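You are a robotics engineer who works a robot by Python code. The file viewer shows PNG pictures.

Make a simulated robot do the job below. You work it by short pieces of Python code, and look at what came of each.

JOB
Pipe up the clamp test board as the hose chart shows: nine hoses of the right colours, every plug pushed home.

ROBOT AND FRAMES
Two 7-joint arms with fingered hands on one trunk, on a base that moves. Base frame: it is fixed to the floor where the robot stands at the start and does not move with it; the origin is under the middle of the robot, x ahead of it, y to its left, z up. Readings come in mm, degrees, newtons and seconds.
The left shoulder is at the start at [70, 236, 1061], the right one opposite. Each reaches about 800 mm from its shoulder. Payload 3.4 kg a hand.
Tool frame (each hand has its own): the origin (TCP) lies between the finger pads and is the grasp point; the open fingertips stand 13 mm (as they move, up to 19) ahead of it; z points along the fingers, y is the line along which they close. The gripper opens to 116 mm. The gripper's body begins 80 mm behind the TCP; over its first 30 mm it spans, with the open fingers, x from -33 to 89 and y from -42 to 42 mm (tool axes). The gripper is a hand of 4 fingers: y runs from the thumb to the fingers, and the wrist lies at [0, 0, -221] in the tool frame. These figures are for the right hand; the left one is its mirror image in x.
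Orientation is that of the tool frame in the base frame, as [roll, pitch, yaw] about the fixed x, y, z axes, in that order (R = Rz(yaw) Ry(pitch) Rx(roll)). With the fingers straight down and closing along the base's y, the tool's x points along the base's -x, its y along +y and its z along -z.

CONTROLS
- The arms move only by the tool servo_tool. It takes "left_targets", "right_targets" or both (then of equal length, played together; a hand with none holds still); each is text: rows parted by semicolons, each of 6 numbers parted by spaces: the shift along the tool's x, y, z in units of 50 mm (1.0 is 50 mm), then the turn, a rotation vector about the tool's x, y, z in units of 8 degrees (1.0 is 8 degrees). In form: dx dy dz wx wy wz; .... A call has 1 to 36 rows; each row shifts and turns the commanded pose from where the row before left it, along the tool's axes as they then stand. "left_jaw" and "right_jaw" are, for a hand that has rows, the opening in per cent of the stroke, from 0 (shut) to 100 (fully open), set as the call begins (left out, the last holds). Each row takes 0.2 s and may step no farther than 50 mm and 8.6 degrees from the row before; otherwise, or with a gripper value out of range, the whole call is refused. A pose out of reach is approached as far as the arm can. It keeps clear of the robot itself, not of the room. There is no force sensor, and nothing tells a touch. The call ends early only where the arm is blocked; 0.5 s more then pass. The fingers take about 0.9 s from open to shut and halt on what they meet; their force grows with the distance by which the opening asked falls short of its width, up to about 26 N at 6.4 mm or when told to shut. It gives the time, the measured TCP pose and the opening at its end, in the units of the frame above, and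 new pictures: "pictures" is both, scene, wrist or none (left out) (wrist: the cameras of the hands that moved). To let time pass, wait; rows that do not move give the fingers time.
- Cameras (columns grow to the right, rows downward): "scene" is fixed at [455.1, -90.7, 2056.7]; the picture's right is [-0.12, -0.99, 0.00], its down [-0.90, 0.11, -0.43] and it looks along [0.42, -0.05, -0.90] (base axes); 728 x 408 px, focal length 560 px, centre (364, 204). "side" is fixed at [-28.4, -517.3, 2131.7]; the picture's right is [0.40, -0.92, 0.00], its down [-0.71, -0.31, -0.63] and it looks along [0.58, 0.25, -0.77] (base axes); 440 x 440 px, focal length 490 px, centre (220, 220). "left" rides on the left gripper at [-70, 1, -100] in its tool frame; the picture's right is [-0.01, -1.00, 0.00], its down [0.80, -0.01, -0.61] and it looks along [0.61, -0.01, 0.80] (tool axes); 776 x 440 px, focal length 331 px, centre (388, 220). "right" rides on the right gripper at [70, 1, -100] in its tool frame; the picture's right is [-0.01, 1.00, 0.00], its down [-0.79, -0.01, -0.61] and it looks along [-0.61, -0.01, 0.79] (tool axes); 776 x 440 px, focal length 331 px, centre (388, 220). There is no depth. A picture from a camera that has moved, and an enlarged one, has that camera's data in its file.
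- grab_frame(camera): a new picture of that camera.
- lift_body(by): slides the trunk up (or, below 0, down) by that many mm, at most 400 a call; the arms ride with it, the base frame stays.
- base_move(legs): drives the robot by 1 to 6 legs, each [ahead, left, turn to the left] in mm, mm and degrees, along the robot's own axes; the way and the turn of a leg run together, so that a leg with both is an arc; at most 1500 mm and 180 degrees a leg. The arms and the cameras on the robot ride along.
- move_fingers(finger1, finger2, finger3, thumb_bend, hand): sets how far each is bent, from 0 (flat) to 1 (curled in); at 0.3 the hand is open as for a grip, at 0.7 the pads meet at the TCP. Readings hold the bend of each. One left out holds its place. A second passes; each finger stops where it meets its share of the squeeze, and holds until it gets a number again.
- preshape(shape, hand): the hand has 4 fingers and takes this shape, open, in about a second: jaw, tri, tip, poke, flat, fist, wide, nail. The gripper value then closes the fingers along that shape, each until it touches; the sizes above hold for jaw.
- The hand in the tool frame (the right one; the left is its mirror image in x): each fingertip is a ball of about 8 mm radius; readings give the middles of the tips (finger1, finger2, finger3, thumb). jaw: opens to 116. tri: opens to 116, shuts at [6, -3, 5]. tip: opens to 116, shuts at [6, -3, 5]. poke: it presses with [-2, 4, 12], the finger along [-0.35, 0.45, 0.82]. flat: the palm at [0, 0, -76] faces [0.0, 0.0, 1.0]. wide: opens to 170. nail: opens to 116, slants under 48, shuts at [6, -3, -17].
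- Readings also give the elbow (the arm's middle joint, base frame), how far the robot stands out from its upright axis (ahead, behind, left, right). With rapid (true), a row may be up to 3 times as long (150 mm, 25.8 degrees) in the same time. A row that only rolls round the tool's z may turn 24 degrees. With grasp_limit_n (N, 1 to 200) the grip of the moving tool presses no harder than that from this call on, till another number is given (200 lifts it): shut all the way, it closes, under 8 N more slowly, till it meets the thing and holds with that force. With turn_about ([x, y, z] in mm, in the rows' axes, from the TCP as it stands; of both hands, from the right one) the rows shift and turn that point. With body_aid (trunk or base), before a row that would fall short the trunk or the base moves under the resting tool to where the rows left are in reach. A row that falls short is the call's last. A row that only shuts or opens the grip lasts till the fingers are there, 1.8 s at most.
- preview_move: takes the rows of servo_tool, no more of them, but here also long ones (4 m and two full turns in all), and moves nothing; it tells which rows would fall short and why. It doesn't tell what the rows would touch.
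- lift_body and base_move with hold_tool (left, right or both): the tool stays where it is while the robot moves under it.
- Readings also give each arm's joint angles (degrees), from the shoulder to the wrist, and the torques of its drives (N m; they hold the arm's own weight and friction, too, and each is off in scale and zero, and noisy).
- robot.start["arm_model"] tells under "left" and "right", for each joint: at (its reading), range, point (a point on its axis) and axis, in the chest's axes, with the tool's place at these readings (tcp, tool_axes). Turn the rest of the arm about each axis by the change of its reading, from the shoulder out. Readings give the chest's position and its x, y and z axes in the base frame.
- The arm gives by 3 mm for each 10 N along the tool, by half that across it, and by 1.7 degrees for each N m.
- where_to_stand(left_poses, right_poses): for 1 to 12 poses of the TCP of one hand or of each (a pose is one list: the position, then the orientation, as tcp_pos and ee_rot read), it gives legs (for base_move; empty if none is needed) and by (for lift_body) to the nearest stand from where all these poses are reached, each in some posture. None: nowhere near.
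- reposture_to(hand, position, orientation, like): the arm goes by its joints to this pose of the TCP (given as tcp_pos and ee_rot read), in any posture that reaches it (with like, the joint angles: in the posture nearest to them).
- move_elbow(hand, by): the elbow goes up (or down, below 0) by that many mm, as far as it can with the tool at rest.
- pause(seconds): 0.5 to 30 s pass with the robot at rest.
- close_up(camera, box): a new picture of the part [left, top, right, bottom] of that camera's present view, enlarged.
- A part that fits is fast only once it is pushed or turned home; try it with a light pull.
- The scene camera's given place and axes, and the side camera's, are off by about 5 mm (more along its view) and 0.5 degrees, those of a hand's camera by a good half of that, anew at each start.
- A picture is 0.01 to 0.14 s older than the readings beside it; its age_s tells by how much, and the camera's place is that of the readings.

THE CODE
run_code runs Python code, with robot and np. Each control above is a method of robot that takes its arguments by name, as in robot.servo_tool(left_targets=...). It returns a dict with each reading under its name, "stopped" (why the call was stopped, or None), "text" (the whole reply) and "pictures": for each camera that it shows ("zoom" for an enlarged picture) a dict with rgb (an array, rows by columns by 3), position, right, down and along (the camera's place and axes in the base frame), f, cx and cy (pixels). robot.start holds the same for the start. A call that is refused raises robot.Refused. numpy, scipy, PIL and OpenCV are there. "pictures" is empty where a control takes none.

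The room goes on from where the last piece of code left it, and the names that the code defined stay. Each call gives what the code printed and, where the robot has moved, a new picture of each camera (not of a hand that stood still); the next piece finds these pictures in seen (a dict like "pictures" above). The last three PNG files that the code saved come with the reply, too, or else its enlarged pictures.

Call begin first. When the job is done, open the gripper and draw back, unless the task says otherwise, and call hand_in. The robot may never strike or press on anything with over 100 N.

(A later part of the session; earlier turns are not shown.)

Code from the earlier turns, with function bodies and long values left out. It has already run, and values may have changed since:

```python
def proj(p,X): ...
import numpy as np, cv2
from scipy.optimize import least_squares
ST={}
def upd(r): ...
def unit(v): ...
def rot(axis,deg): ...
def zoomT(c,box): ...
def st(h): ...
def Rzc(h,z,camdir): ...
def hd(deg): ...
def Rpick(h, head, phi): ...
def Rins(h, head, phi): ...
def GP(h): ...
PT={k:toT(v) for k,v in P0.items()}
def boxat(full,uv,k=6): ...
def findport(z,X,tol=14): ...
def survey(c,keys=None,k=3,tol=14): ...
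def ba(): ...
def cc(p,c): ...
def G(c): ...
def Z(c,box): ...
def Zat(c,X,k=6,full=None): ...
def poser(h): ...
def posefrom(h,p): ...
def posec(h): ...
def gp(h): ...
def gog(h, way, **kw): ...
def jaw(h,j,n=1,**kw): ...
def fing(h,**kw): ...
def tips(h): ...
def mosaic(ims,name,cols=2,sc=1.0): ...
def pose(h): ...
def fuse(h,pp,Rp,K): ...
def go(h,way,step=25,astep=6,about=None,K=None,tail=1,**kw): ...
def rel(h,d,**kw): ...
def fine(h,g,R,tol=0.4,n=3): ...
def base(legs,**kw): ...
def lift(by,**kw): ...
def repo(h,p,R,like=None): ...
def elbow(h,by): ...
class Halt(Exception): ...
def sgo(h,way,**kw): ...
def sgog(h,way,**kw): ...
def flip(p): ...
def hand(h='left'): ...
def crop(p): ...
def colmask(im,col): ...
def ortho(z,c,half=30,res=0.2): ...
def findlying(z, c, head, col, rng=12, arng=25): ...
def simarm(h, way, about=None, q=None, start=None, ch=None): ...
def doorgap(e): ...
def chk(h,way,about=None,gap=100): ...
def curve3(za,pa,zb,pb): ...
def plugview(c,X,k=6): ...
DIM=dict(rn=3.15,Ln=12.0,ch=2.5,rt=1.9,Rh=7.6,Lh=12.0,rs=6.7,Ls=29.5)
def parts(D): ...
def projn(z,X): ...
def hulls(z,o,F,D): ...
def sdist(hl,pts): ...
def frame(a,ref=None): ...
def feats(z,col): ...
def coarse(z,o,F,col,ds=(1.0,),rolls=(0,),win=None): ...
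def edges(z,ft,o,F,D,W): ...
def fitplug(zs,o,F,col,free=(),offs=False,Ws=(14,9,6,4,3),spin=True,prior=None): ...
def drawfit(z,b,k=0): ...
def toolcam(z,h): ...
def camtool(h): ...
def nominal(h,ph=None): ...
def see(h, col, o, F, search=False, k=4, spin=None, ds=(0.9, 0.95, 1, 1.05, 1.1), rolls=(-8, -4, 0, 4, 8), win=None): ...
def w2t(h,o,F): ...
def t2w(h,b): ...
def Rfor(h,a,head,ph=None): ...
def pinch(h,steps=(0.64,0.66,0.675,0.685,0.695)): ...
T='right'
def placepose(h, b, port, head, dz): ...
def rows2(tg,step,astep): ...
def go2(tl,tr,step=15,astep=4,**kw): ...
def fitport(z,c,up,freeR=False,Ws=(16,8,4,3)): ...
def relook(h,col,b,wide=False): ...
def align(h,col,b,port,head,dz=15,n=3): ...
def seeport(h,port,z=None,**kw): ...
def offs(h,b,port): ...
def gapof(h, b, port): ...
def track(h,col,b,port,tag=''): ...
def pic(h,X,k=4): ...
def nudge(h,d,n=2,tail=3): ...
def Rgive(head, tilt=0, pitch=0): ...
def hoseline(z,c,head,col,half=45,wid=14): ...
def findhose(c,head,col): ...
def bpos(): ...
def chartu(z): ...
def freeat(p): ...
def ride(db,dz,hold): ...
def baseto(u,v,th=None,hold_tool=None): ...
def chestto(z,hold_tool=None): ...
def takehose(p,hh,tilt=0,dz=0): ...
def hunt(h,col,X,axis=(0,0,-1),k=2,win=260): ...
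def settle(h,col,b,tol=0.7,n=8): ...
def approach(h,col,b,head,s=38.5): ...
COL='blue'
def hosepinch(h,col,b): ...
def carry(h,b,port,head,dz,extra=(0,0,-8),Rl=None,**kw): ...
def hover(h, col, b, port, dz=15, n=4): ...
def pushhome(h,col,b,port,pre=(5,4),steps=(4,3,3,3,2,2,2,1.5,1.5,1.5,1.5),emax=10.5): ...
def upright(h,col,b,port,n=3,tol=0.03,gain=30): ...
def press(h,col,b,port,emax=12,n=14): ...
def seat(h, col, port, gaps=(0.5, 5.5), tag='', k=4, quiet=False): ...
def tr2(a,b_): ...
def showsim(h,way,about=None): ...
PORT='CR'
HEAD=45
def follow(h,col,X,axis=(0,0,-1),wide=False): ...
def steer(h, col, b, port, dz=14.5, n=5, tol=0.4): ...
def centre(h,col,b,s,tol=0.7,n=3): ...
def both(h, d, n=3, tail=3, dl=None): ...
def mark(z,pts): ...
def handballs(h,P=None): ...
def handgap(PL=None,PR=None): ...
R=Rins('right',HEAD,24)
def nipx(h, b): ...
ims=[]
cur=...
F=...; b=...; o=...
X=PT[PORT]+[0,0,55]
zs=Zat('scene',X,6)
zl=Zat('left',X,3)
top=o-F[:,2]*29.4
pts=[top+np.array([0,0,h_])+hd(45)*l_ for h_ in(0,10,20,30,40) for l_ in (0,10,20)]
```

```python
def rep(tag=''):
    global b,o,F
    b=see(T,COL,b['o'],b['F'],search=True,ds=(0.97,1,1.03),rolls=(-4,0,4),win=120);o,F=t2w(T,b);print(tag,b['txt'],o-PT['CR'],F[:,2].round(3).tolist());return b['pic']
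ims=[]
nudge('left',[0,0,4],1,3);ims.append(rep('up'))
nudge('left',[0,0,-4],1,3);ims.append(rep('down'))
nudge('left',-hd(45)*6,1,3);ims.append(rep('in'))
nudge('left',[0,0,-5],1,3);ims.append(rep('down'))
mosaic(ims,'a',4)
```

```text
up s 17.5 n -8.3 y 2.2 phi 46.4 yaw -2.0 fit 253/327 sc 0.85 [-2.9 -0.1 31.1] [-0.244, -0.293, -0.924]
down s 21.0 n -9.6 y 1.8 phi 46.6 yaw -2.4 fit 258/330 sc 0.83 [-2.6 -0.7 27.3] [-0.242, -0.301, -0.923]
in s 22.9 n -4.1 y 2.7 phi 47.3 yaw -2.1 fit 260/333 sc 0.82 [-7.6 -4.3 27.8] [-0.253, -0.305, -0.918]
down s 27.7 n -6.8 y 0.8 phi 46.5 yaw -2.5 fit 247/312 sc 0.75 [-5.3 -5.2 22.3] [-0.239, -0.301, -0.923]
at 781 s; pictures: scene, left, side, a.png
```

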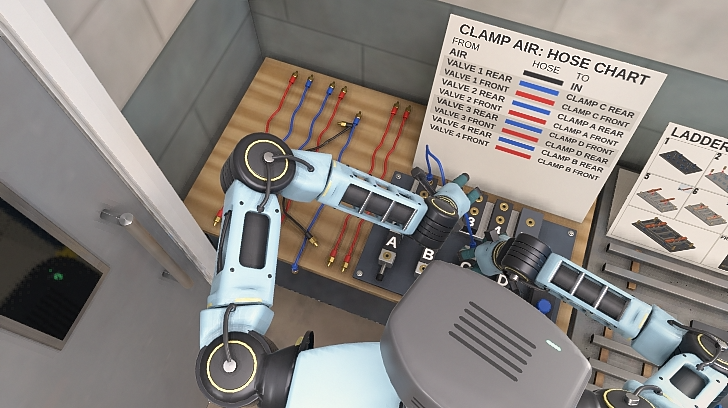

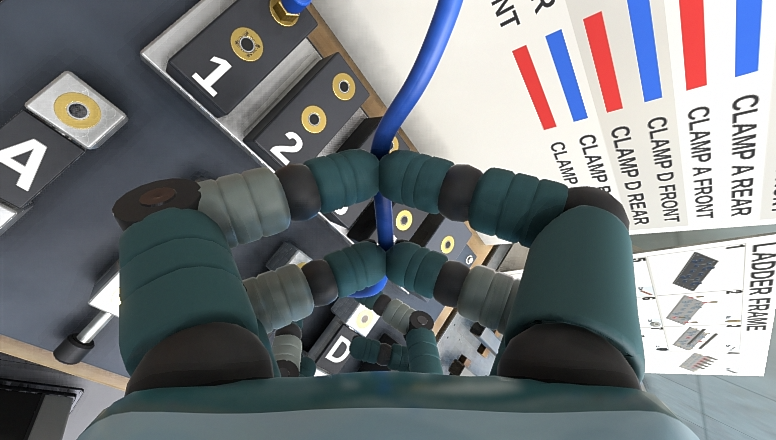

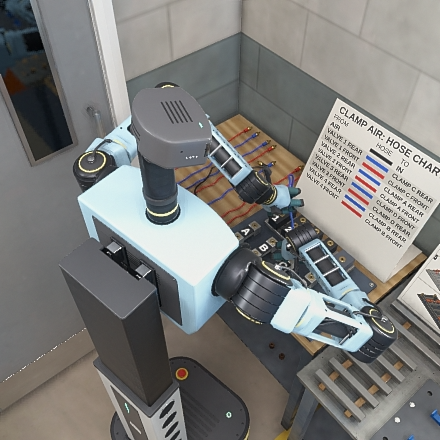

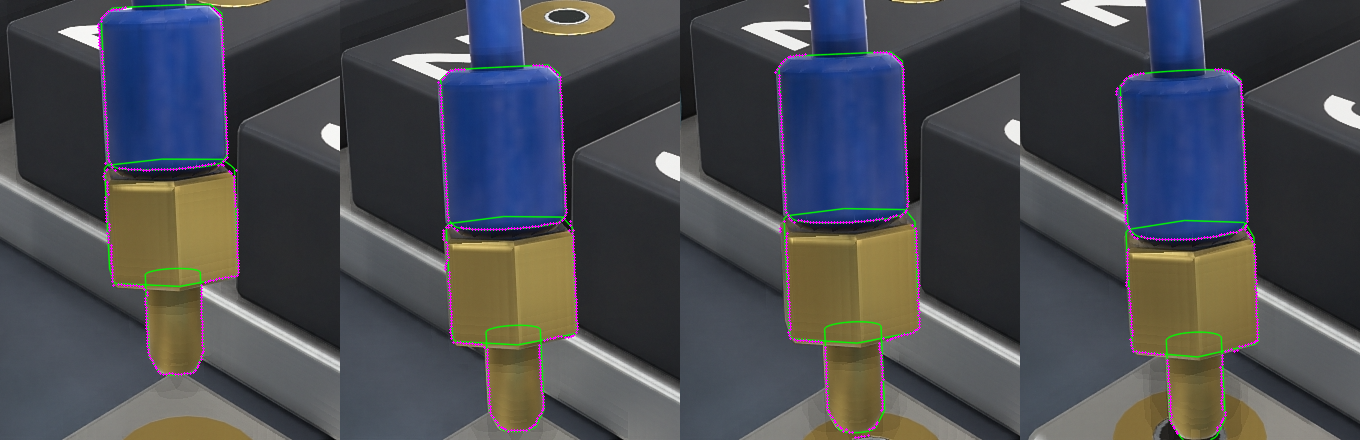

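```python
def gturn(axis,deg,about,d=(0,0,0),**kw):
    p,R=pose('left');Q=rot(axis,deg);P=(about+Q@(p-about)+np.array(d,float),Q@R);print('  gap',handgap(PL=P));return sgo('left',[P],step=kw.get('step',8),astep=kw.get('astep',3),tail=3)
def rep2(X,ax,tag=''):
    global b,o,F
    b=follow(T,COL,X,ax,wide=True);o,F=t2w(T,b);print(tag,b['txt'],o-PT[PORT],F[:,2].round(3).tolist());return b['pic']
nudge('left',hd(45)*20+[0,0,12],6);ims=[rep2(o+hd(45)*20+[0,0,12],F[:,2])]
gturn(hd(135),10,o);ims.append(rep2(o,F[:,2],'pitch -10'))
gturn(hd(135),-10,o);ims.append(rep2(o,F[:,2],'back'))
mosaic(ims,'a',4)
```

```text
s 9.9 n -16.6 y 2.5 phi 43.5 yaw -2.4 fit 242/291 sc 0.83 [ 4.7  8.3 35.5] [-0.207, -0.265, -0.942]
  gap (74.0, 7, 7)
pitch -10 s 10.4 n -34.0 y -2.9 phi 49.0 yaw -3.7 fit 171/285 sc 0.71 [18.8 14.3 26.8] [-0.253, -0.344, -0.904]
  gap (56.0, 7, 7)
back s 12.0 n -19.1 y 1.4 phi 46.8 yaw -2.3 fit 234/312 sc 0.81 [ 6.   7.9 32. ] [-0.246, -0.302, -0.921]
at 788 s; pictures: scene, left, side, a.png
```

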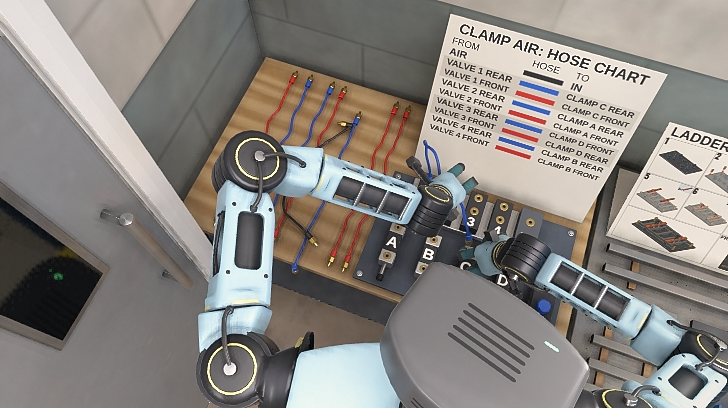

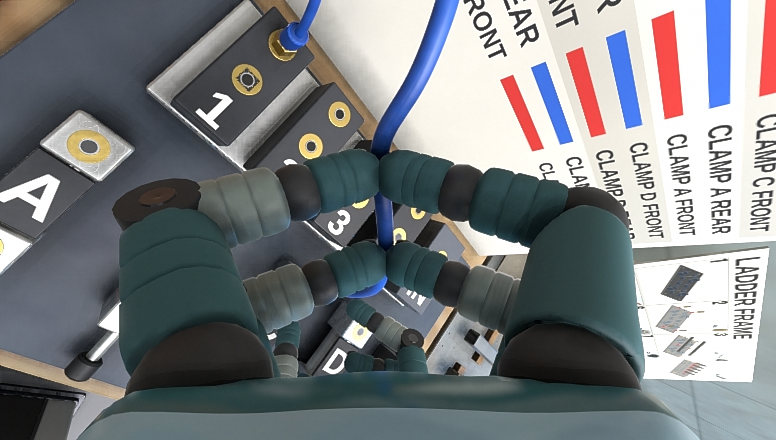

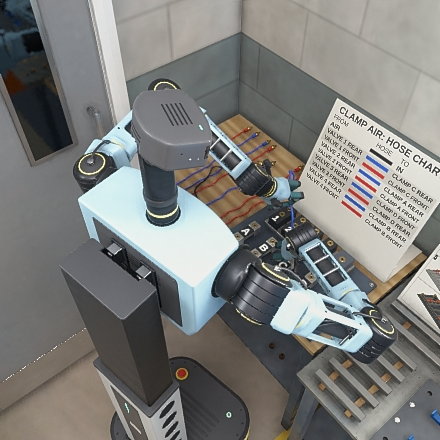

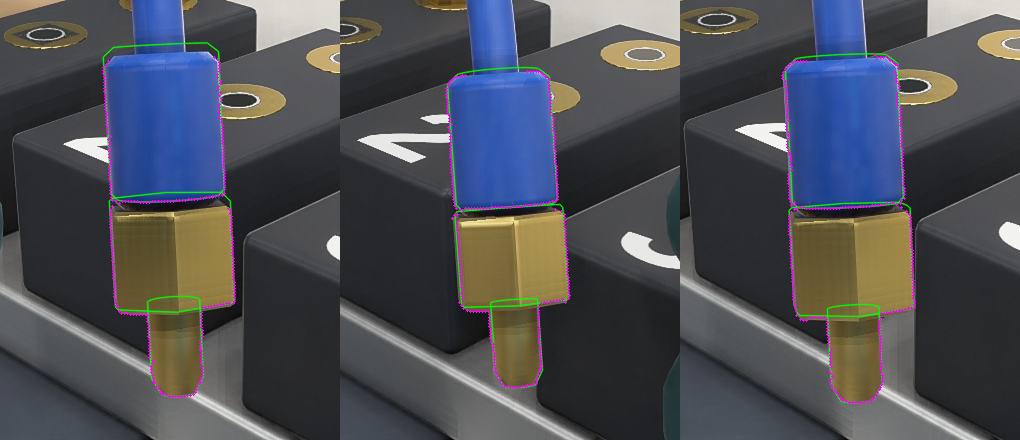

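```python
src='''
BIAS=np.array([1.3,0,-1.4])
def centre(h,col,b,s,tol=0.5,n=4,off=(0,0,0)):
    for i in range(n):
        d=b['o']-b['a']*s-GP(h)-BIAS+np.array(off,float)
        if np.linalg.norm(d-b['a']*(d@b['a'])*0.6)<tol: break
        nudge(h,pose(h)[1]@d,max(1,int(np.linalg.norm(d)/4)));b=see(h,col,b['o']-d,b['F'],search=True,ds=(1,),rolls=(0,),spin=False,win=50)
        if b['n']<150: b=relook(h,col,b,True)
    print('  centred',b['txt']);return b
'''
open('lib29.py','w').write(src);exec(src)
nudge('left',[0,0,40],8);R=Rins('right',HEAD,24)
sgog('right',[(o+[0,0,40]-F[:,2]*22-hd(45)*20,R)],step=10,tail=2)
b=follow(T,COL,o+[0,0,40],F[:,2],wide=True);b=settle(T,COL,b);b=centre(T,COL,b,21);ims=[b['pic']]
pinch(T,(0.65,0.665,0.678))
for i in range(4):
    upd(robot.pause(seconds=1.5));b=see(T,COL,b['o'],b['F'],spin=False);print(b['txt'],ST['right_fingertips'][1:3]);ims.append(b['pic'])
mosaic(ims,'a',5)
```

```text
settled amp 0.2 after 0 s 14.3 n -15.6 y 6.0 phi 51.2 yaw -3.1 fit 229/321 sc 0.81
  centred s 20.9 n 2.0 y 0.3 phi 50.4 yaw -2.9 fit 254/361 sc 0.78
tips [[-18.7, 13.1, 4.7], [-19.5, -13.1, 5.2]]
s 20.7 n 3.3 y 0.6 phi 48.9 yaw -3.8 fit 203/345 [[-18.7, 13.1, 4.7], [-18.2, -12.9, 3.4]]
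s 20.6 n 3.6 y 0.6 phi 48.4 yaw -3.8 fit 196/336 [[-18.7, 13.1, 4.7], [-18.2, -12.9, 3.4]]
s 20.6 n 3.6 y 0.6 phi 48.3 yaw -3.8 fit 202/339 [[-18.7, 13.1, 4.7], [-18.2, -12.9, 3.4]]
s 20.6 n 3.5 y 0.6 phi 48.6 yaw -3.8 fit 196/341 [[-18.7, 13.1, 4.7], [-18.2, -12.9, 3.4]]
at 805 s; pictures: scene, right, left, side, a.png
```

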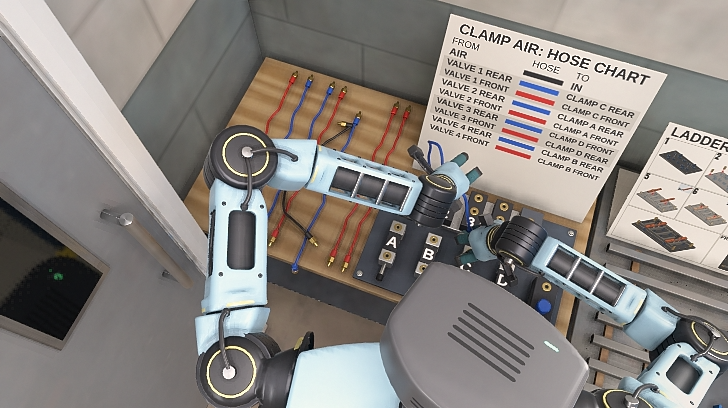

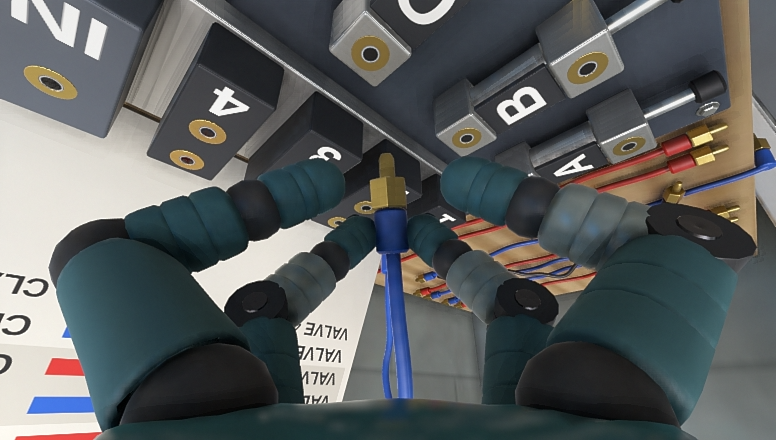

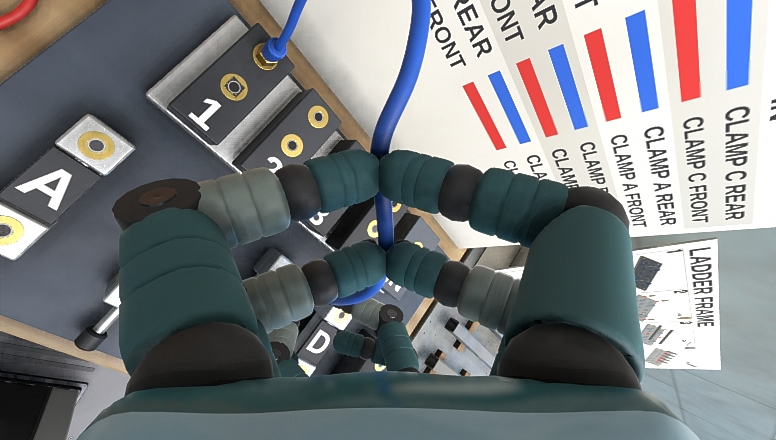

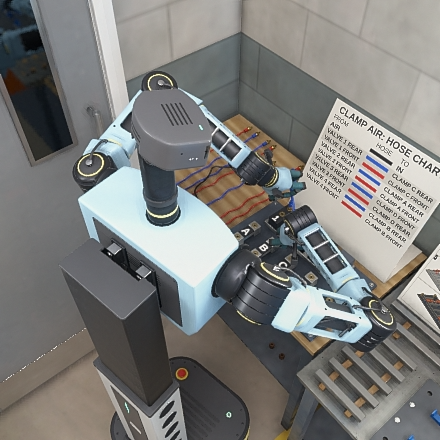

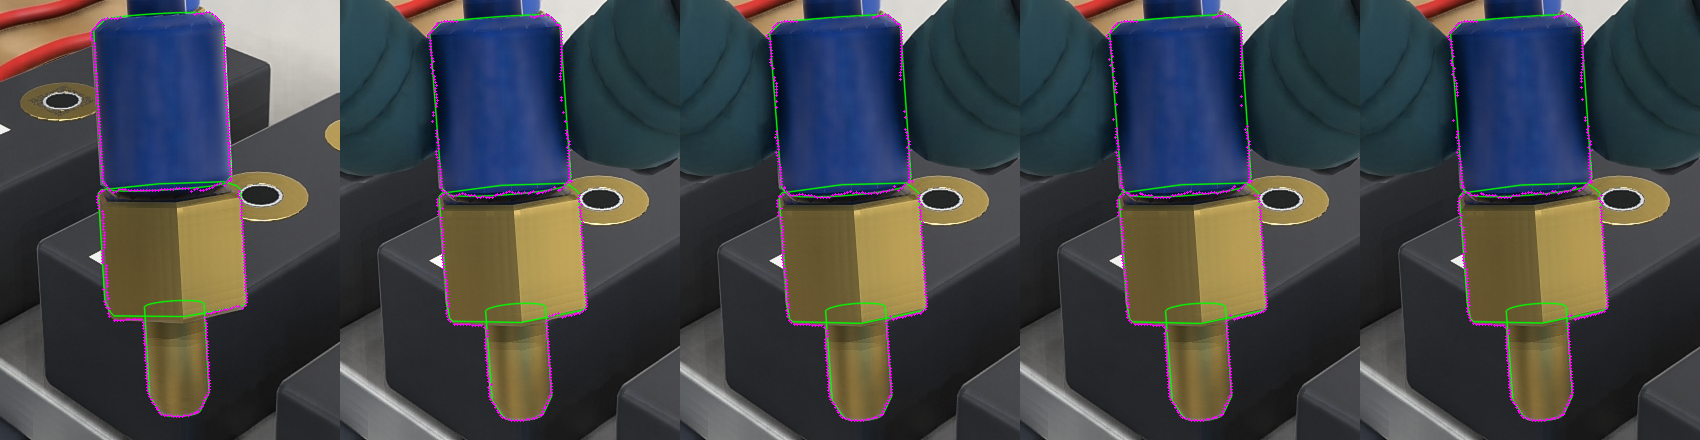

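```python
g0=gp(T);ims=[]
for ph in (37,50):
    sgog('right',[(g0,Rins('right',HEAD,ph))],step=8,astep=3,tail=2)
    b=relook(T,COL,b);o,F=t2w(T,b);print(ph,b['txt'],F[:,2].round(3).tolist(),ST['right_fingertips'][1:3]);ims.append(b['pic'])
mosaic(ims,'a',5)
```

```text
37 s 20.8 n 3.8 y 0.7 phi 54.1 yaw -4.1 fit 202/334 sc 0.79 [-0.156, -0.26, -0.953] [[-18.7, 13.1, 4.7], [-18.2, -12.9, 3.4]]
50 s 14.7 n 9.7 y 0.2 phi 40.6 yaw -3.3 fit 122/199 sc 0.43 [0.156, 0.075, -0.985] [[-19.0, 12.5, 5.2], [-19.0, -12.6, 4.8]]
at 808 s; pictures: scene, right, side, a.png
```

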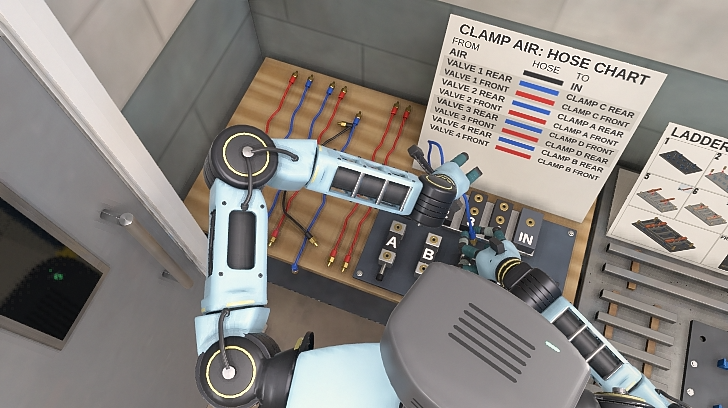

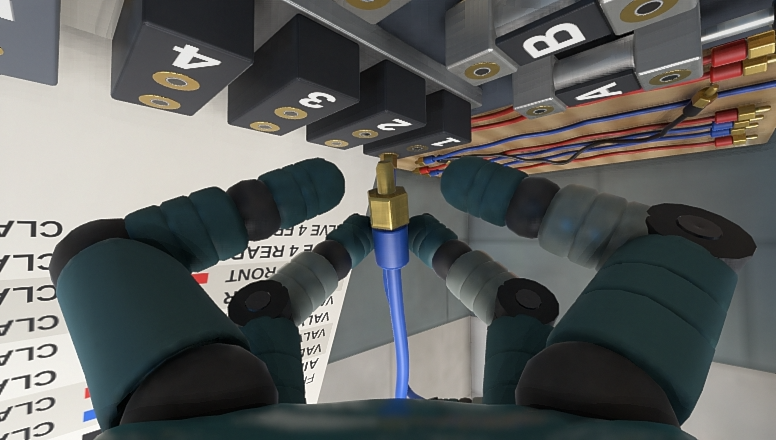

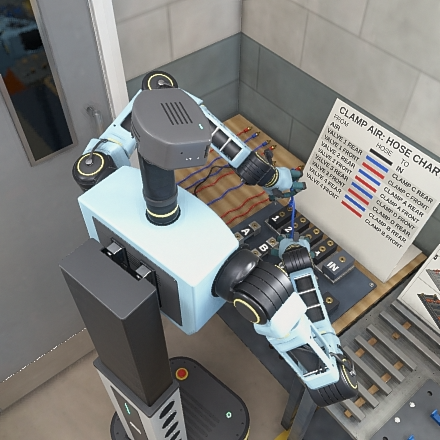

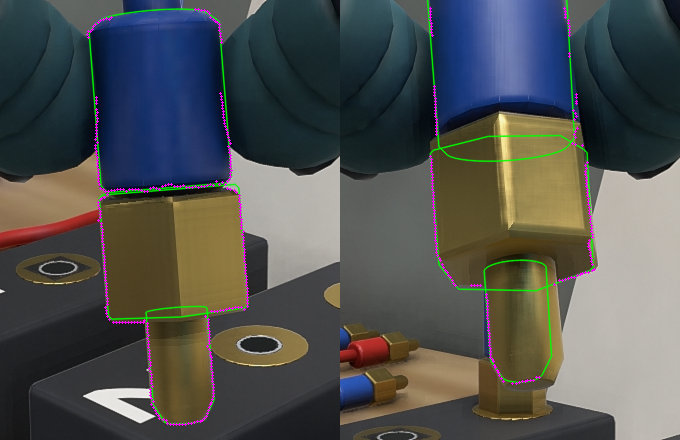

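```python
fing(T,finger2=0.58,finger3=0.58)
sgog('right',[(g0-hd(45)*55+[0,0,5],Rins('right',HEAD,40)),(g0-hd(45)*70+[0,0,0],Rins('right',HEAD,24))],step=10,astep=4)
src='''
def Rg(head,roll,pitch):
    # giver: camera side toward heading and raised by pitch; roll leans the wrist to the left about the hose
    return rot(hd(head+90),-pitch)@rot(hd(head),-roll)@Rpick('left',head,90)
'''
open('lib30.py','w').write(src);exec(src)
pl,Rl=pose('left');print(pl,Rl[:,0].round(2),Rl[:,2].round(2),Rg(45,35,25)[:,0].round(2))
for gh,ro,pi in [(45,70,55),(45,85,60),(25,60,55),(25,75,60),(10,60,55),(10,75,60)]:
    R=Rg(gh,ro,pi);near=PT['CR']+hd(gh)*38+[0,0,15+29+116];P=near-R@np.array([19,0,-16.])
    print(gh,ro,pi,[handgap((P,R),(PT['CR']+[0,0,37]-Rins('right',th,24)@GP('right'),Rins('right',th,24)))[0] for th in(30,45,60,75)],'chord',np.linalg.norm(P+R@[-19,0,-16]-PT['1R']-[0,0,29]).round())
    showsim('left',[(P,R)])
```

```text
[ 992.1  147.7 1094.3] [-0.5 -0.8 -0.3] [ 0.7 -0.1 -0.7] [-0.6 -0.6 -0.4]
45 70 55 [-7.0, -5.0, -3.0, -1.0] chord 195.0
left q [114, -18, -147, 111, -164, 71, 112] margin 0 err 26 elb [ 752.  258. 1411.] wr [ 755.  131. 1133.] | left hand would fall short: row 2, 3 (row 2: joint 5 at its end (1 is at the shoulder); short by 14.0 mm and 1
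45 85 60 [-6.0, -2.0, -1.0, -1.0] chord 198.0
left q [115, -23, -147, 109, -164, 84, 134] margin 0 err 34 elb [ 747.  236. 1410.] wr [ 753.  116. 1130.] | left hand would fall short: row 2, 3 (row 2: joint 5 at its end (1 is at the shoulder); short by 25.0 mm and 2
25 60 55 [-6.0, -6.0, -5.0, -5.0] chord 200.0
left q [65, 31, -99, 109, -164, 33, 27] margin 0 err 71 elb [ 693.  470. 1219.] wr [ 808.  199. 1139.] | left hand would fall short: row 2, 3 (row 2: joint 5 at its end (1 is at the shoulder); short by 18.0 mm and 1
25 75 60 [-7.0, -4.0, -4.0, -5.0] chord 202.0
left q [44, 31, -76, 96, -164, 0, -26] margin 0 err 0 elb [ 649.  462. 1156.] wr [ 851.  240. 1098.] | left hand would fall short: row 2, 3, 4 (row 2: joint 5 at its end (1 is at the shoulder); short by 14.0 mm an
10 60 55 [-6.0, -5.0, -5.0, -9.0] chord 207.0
left q [62, 30, -92, 95, -164, 5, -9] margin 0 err 0 elb [ 693.  465. 1212.] wr [ 868.  229. 1129.] | every row is in reach
10 75 60 [-4.0, -4.0, -5.0, -7.0] chord 209.0
left q [64, 28, -97, 83, -164, -21, -12] margin 0 err 0 elb [ 702.  455. 1215.] wr [ 900.  256. 1098.] | every row is in reach
at 812 s; pictures: scene, right, side
```

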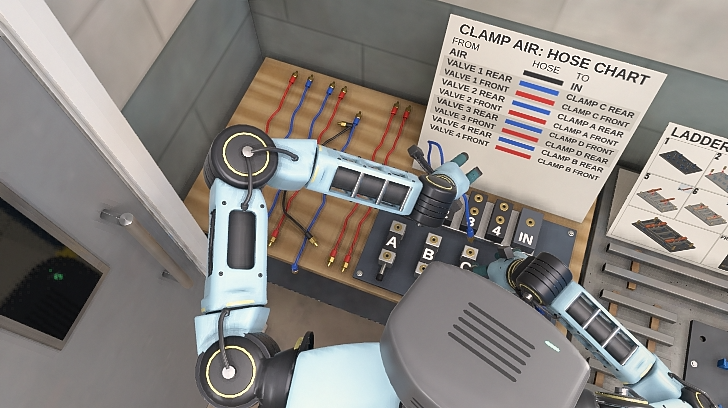

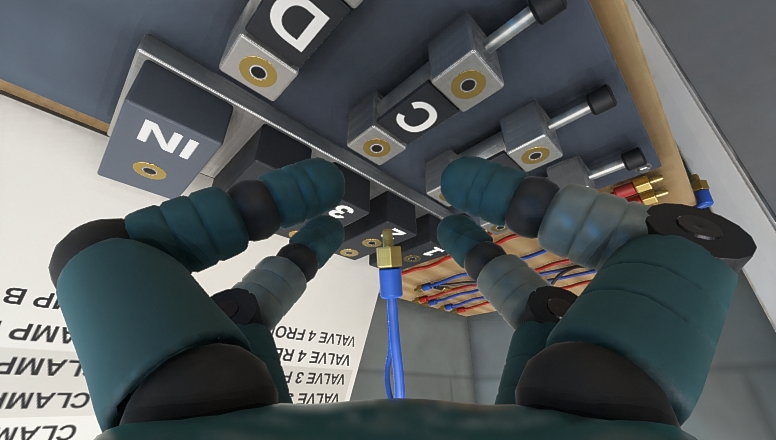

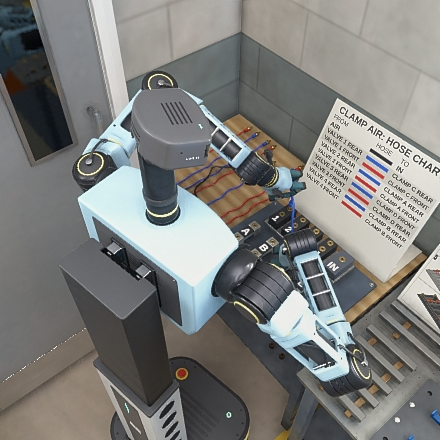

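```python
gr=G('right');zs=Zat('scene',g0,5)
b=hunt(T,COL,g0+[-6,-6,-20],(-0.25,-0.3,-0.92),win=150);b=settle(T,COL,b);o,F=t2w(T,b);print(o-PT['CR'],F[:,2].round(3).tolist(),np.degrees(np.arccos(-F[2,2])))
top=o-F[:,2]*29.4
pts=[top+np.array([0,0,h_])+hd(45)*l_ for h_ in(0,10,20,30,40) for l_ in (0,10,20)]
mosaic([mark(zs,pts),mark(Zat('side',top,6),pts),b['pic'],Z('left',[290,130,490,320])['rgb'][:,150:626]],'a',2);print(pose('left')[0]-o,ST['left_fingertips'])
```

```text
settled amp 0.3 after 0 s -3.1 n -61.8 y -0.6 phi 44.7 yaw -3.4 fit 193/227 sc 0.77
[-2.7  9.5 70.5] [-0.205, -0.291, -0.935] 20.83516796668244
[ 61.3  78.3 129. ] [[-19.4, 8.2, -16.5], [18.6, 6.7, -15.9], [19.1, -7.8, -16.2], [-19.0, -4.3, -16.3]]
at 814 s; pictures: scene, side, a.png
```

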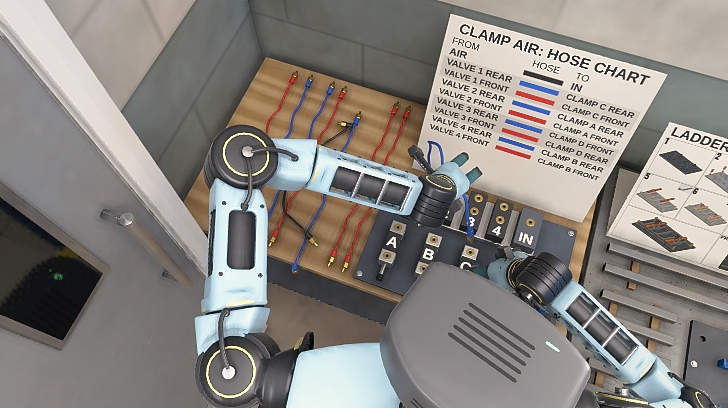

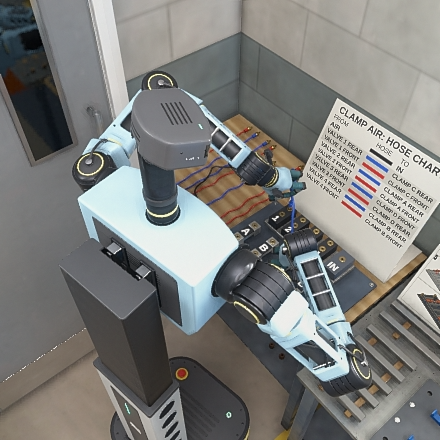

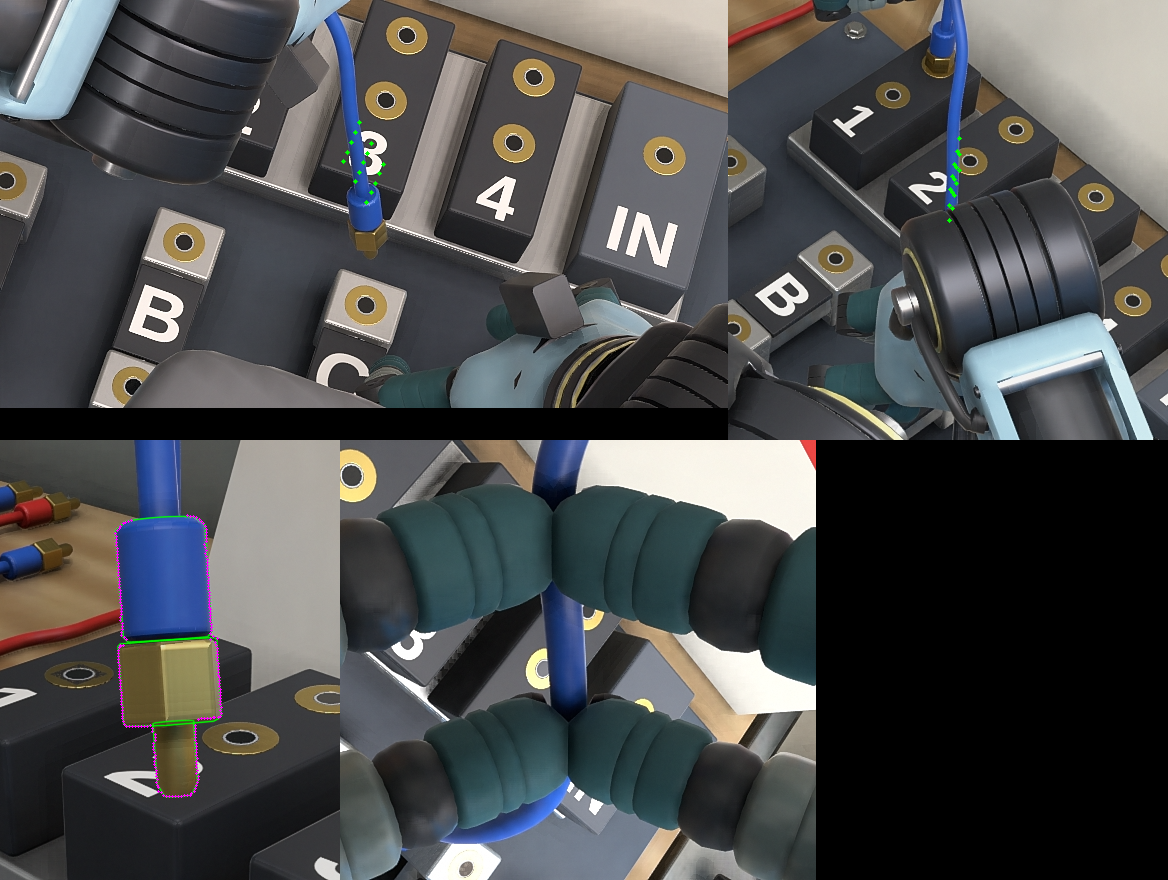

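```python
def elast(L,pitch,P=0.23,EI=1500.,M=4.7,H=0.0,n=40):
    # planar elastica with the plug's weight at the end; returns reach, drop, end angle from plumb
    def sim(k0):
        th=np.radians(90-pitch);m=k0;x=y=0;ds=L/n
        for i in range(n):
            th2=th+m/EI*ds/2;x+=np.sin(th2)*ds;y+=np.cos(th2)*ds;m+=(P*np.sin(th2)+H*np.cos(th2))*ds;th=th2+m/EI*ds/2
        return m+M*np.sin(th),x,y,th
    s=least_squares(lambda k:sim(k[0])[0],[-15.]);r=sim(s.x[0]);return np.round([r[1],r[2],np.degrees(r[3])],1)
print(elast(125,0,M=0),elast(125,20,M=0),elast(125,20),elast(125,35),elast(125,45))
for H in(0.05,0.1,0.15): print(H,elast(125,20,H=H),elast(125,35,H=H))
print('186:',elast(186,20),elast(186,35),elast(186,45),'247:',elast(247,0),elast(247,-20))
print('now near finger - top',pl+Rl@[19,0,-16]-top)
for gh,ro,pi in [(58,35,20),(45,50,30),(45,50,38),(35,50,35),(35,60,35)]:
    R=Rg(gh,ro,pi);e=elast(125,pi);near=PT['CR']+hd(gh)*e[0]+[0,0,15+29+e[1]];P=near-R@np.array([19,0,-16.]);out=[]
    for ph,sh in((12,0),(18,0),(24,0),(33,22)):
        Rr=Rins('right',45,ph);out.append(handgap((P-hd(gh)*sh+[0,0,sh*.4],R),(PT['CR']+[0,0,37]-Rr@GP('right'),Rr))[0])
    print(gh,ro,pi,e,out);showsim('left',[(P,R)])
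```

```text
[100.  68.  40.] [82.7 90.3 30. ] [78.2 93.2 24.2] [ 63.6 105.2  18.7] [ 52.9 111.7  15.2]
0.05 [70.7 97.9 18.6] [ 55.1 109.1  12.9]
0.1 [ 62.4 102.2  12.6] [ 46.  112.3   6.8]
0.15 [ 53.4 105.8   6.4] [ 36.4 114.6   0.7]
186: [ 87.2 155.7  11.5] [ 70.4 167.1   8.9] [ 58.4 173.3   7.2] 247: [ -21.2 -122.1  275.8] [   6.9 -170.4  249. ]
now near finger - top [ 35.7  55.5 106.9]
58 35 20 [78.2 93.2 24.2] [22.0, 34.0, 43.0, 47.0]
left q [96, 14, -120, 100, -136, 55, 62] margin 27 err 0 elb [ 755.  404. 1342.] wr [ 854.  155. 1197.] | every row is in reach
45 50 30 [ 68.6 101.5  20.5] [10.0, 22.0, 35.0, 40.0]
left q [92, 20, -122, 104, -164, 45, 65] margin 0 err 11 elb [ 745.  429. 1323.] wr [ 835.  184. 1164.] | left hand would fall short: row 1 (row 1: joint 5 at its end (1 is at the shoulder); short by 6.0 mm and 2.0 d
45 50 38 [ 60.4 107.3  17.6] [1.0, 10.0, 22.0, 30.0]
left q [95, 15, -126, 107, -164, 53, 66] margin 0 err 21 elb [ 753.  409. 1335.] wr [ 817.  167. 1162.] | left hand would fall short: row 2 (row 2: joint 5 at its end (1 is at the shoulder); short by 9.0 mm and 5.0 d
35 50 35 [ 63.6 105.2  18.7] [5.0, 14.0, 26.0, 32.0]
left q [90, 21, -120, 103, -164, 38, 56] margin 0 err 19 elb [ 743.  433. 1317.] wr [ 845.  190. 1164.] | every row is in reach
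35 60 35 [ 63.6 105.2  18.7] [3.0, 13.0, 25.0, 32.0]
left q [71, 30, -103, 102, -164, 30, 43] margin 0 err 37 elb [ 706.  468. 1243.] wr [ 842.  214. 1142.] | every row is in reach
at 814 s; pictures: scene, side
```

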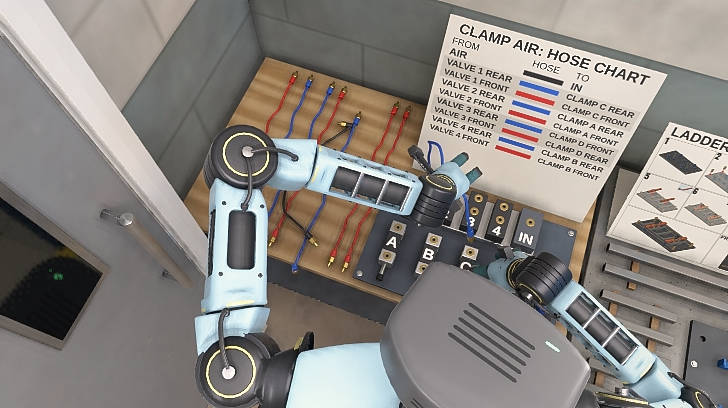

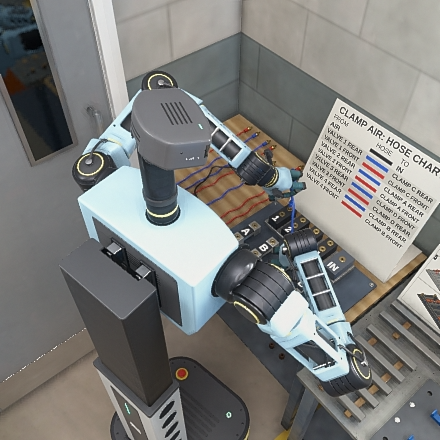

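```python
HEAD=52;R=Rins('right',HEAD,12);g=o-F[:,2]*21
print(handgap(PR=(g-R@GP('right'),R)))
sgog('right',[(g-hd(HEAD)*35,R),(g-hd(HEAD)*10,R)],step=10,astep=4,tail=2)
b=follow(T,COL,o,F[:,2],wide=True);b=settle(T,COL,b);b=centre(T,COL,b,21);ims=[b['pic']]
pinch(T,(0.65,0.665,0.678));upd(robot.pause(seconds=1.5));b=see(T,COL,b['o'],b['F'],spin=False);print(b['txt'],ST['right_fingertips'][1:3]);ims.append(b['pic'])
o,F=t2w(T,b);print(F[:,2].round(3).tolist(),handgap())
mosaic(ims,'a',5)
```

```text
(22.0, 7, 4)
  settled amp 0.1 after 0 s 15.8 n -10.5 y -0.9 phi 36.5 yaw -0.8 fit 266/324 sc 0.61
  centred s 20.6 n 2.0 y -0.6 phi 36.6 yaw -0.6 fit 271/345 sc 0.58
tips [[-19.0, 12.6, 5.0], [-19.1, -12.6, 3.6]]
s 19.9 n 3.3 y 0.2 phi 33.9 yaw -1.0 fit 216/303 [[-18.8, 12.1, 4.5], [-19.1, -12.6, 3.6]]
[-0.217, -0.304, -0.928] (19.0, 7, 4)
at 826 s; pictures: scene, right, side, a.png
```

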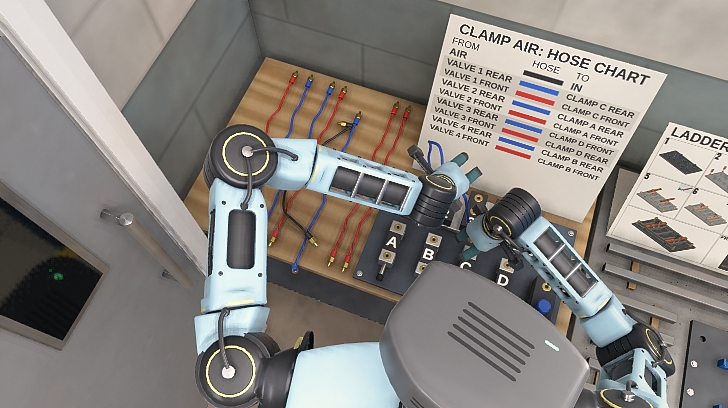

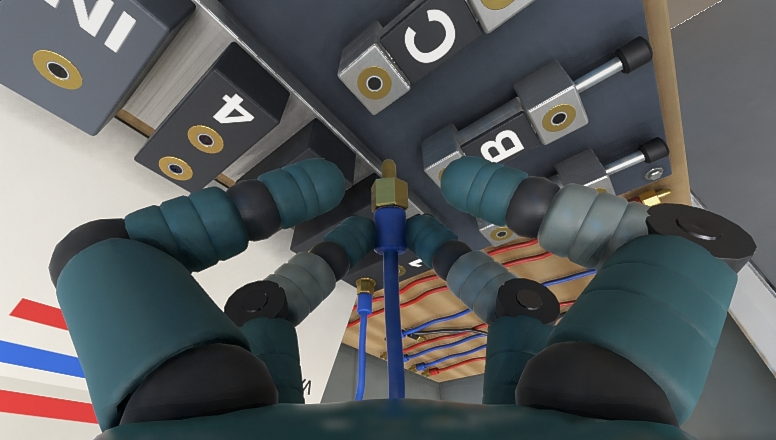

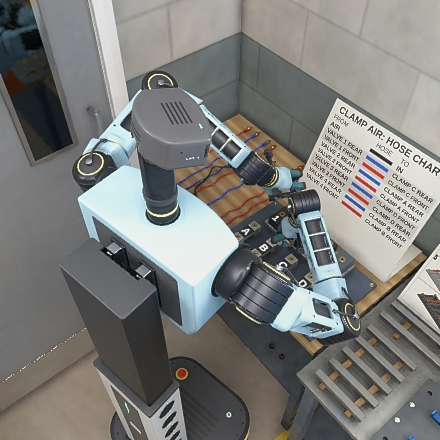

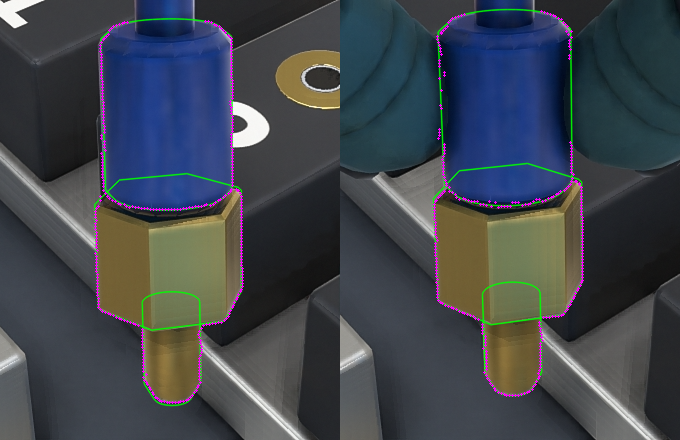

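```python
BIAS=np.array([0.7,0,-0.7])
fing(T,finger2=0.62,finger3=0.62);upd(robot.pause(seconds=1))
b=relook(T,COL,b);b=centre(T,COL,b,21);ims=[b['pic']]
pinch(T,(0.65,0.665,0.678));upd(robot.pause(seconds=1.5));b=see(T,COL,b['o'],b['F'],spin=False);print(b['txt'],ST['right_fingertips'][1:3]);ims.append(b['pic'])
g0=gp(T);pl,Rl=pose('left')
for f in (0.5,1.0):
    R=Rins('right',HEAD,12+21*f)
    go2((pl+(-hd(56)*28+[0,0,8])*f,Rl),(g0-R@GP('right'),R),step=4,astep=2)
    b=see(T,COL,b['o'],b['F'],spin=False);o,F=t2w(T,b);print(f,b['txt'],F[:,2].round(3).tolist(),ST['right_fingertips'][1:3],handgap());ims.append(b['pic'])
mosaic(ims,'a',5)
```

```text
centred s 21.6 n -0.5 y 0.5 phi 37.0 yaw -1.0 fit 247/337 sc 0.57
tips [[-18.6, 13.0, 6.1], [-19.1, -13.2, 6.2]]
s 21.5 n 0.6 y -0.1 phi 36.8 yaw -0.6 fit 216/305 [[-18.9, 11.6, 4.0], [-18.7, -13.5, 5.8]]
0.5 s 22.0 n -0.4 y 0.0 phi 36.2 yaw -1.0 fit 166/286 [-0.134, -0.199, -0.971] [[-18.9, 11.6, 4.0], [-18.7, -13.5, 5.8]] (33.0, 0, 7)
1.0 s 21.6 n 0.6 y -0.1 phi 36.8 yaw -0.5 fit 213/281 [-0.03, -0.06, -0.998] [[-18.9, 11.6, 4.0], [-18.7, -13.5, 5.8]] (42.0, 0, 7)
at 839 s; pictures: scene, right, left, side, a.png
```

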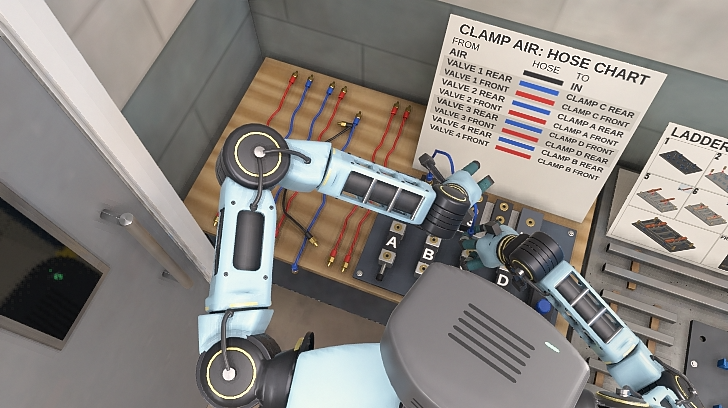

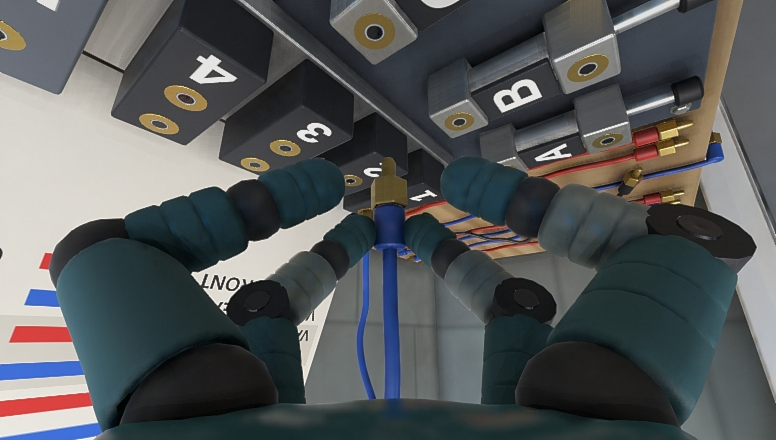

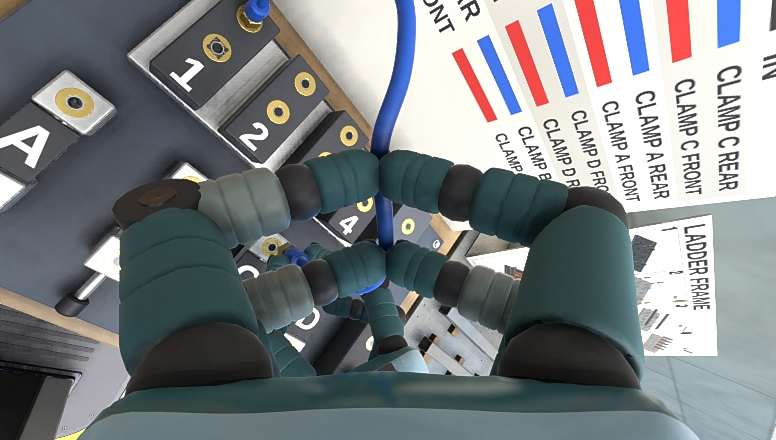

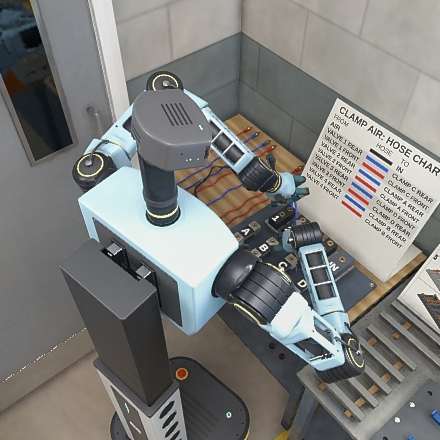

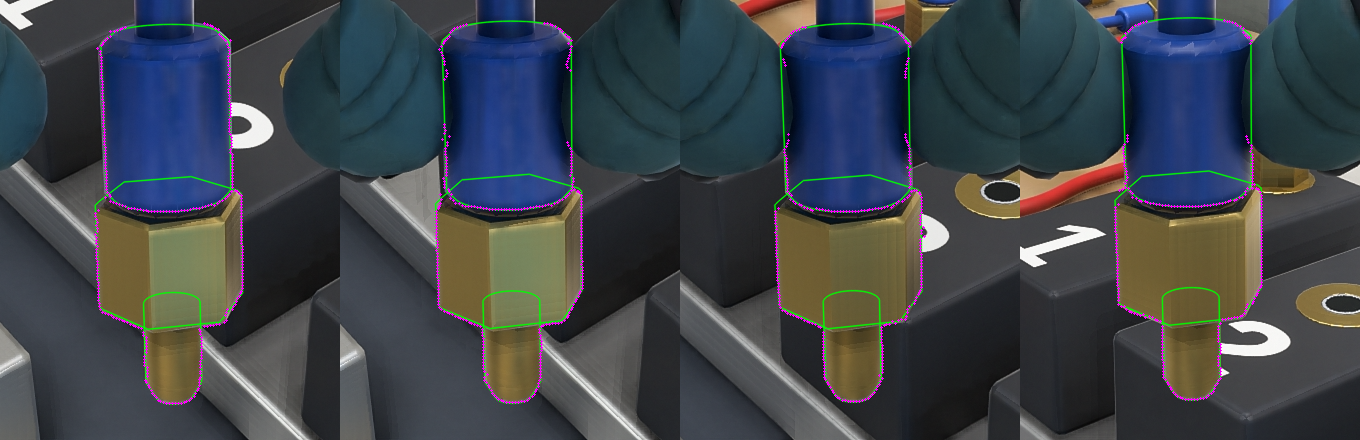

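```python
carry(T,b,PORT,HEAD,20,extra=(-2,-3,-2),step=8,astep=2)
b=align(T,COL,b,PORT,HEAD,dz=14.5,n=4)
mosaic([b['pic'],pic(T,PT[PORT]+[0,0,15],3)],'a',5);print(handgap())
```

```text
err right [ 3.1  1.4 -0.2] 0.1
  s 21.6 n 0.7 y -0.2 phi 39.0 yaw -0.2 fit 218/287 sc 0.72 | tip [0.3 0.8 2.6] axis [-0.03, -0.027] 106
  s 21.6 n 0.6 y -0.2 phi 39.8 yaw -0.2 fit 223/289 sc 0.70 | tip [-0.9 -0.8  3.6] axis [-0.009, -0.017] 107
  s 21.6 n 0.7 y -0.1 phi 40.5 yaw -0.5 fit 201/284 sc 0.72 | tip [ 0.9 -0.7  3.1] axis [-0.005, -0.007] 106
  s 21.6 n 0.6 y -0.2 phi 40.4 yaw -0.2 fit 217/281 sc 0.71 | tip [-1.   0.1  3.8] axis [-0.005, -0.001] 107
(58.0, 0, 7)
at 845 s; pictures: scene, right, left, side, a.png
```

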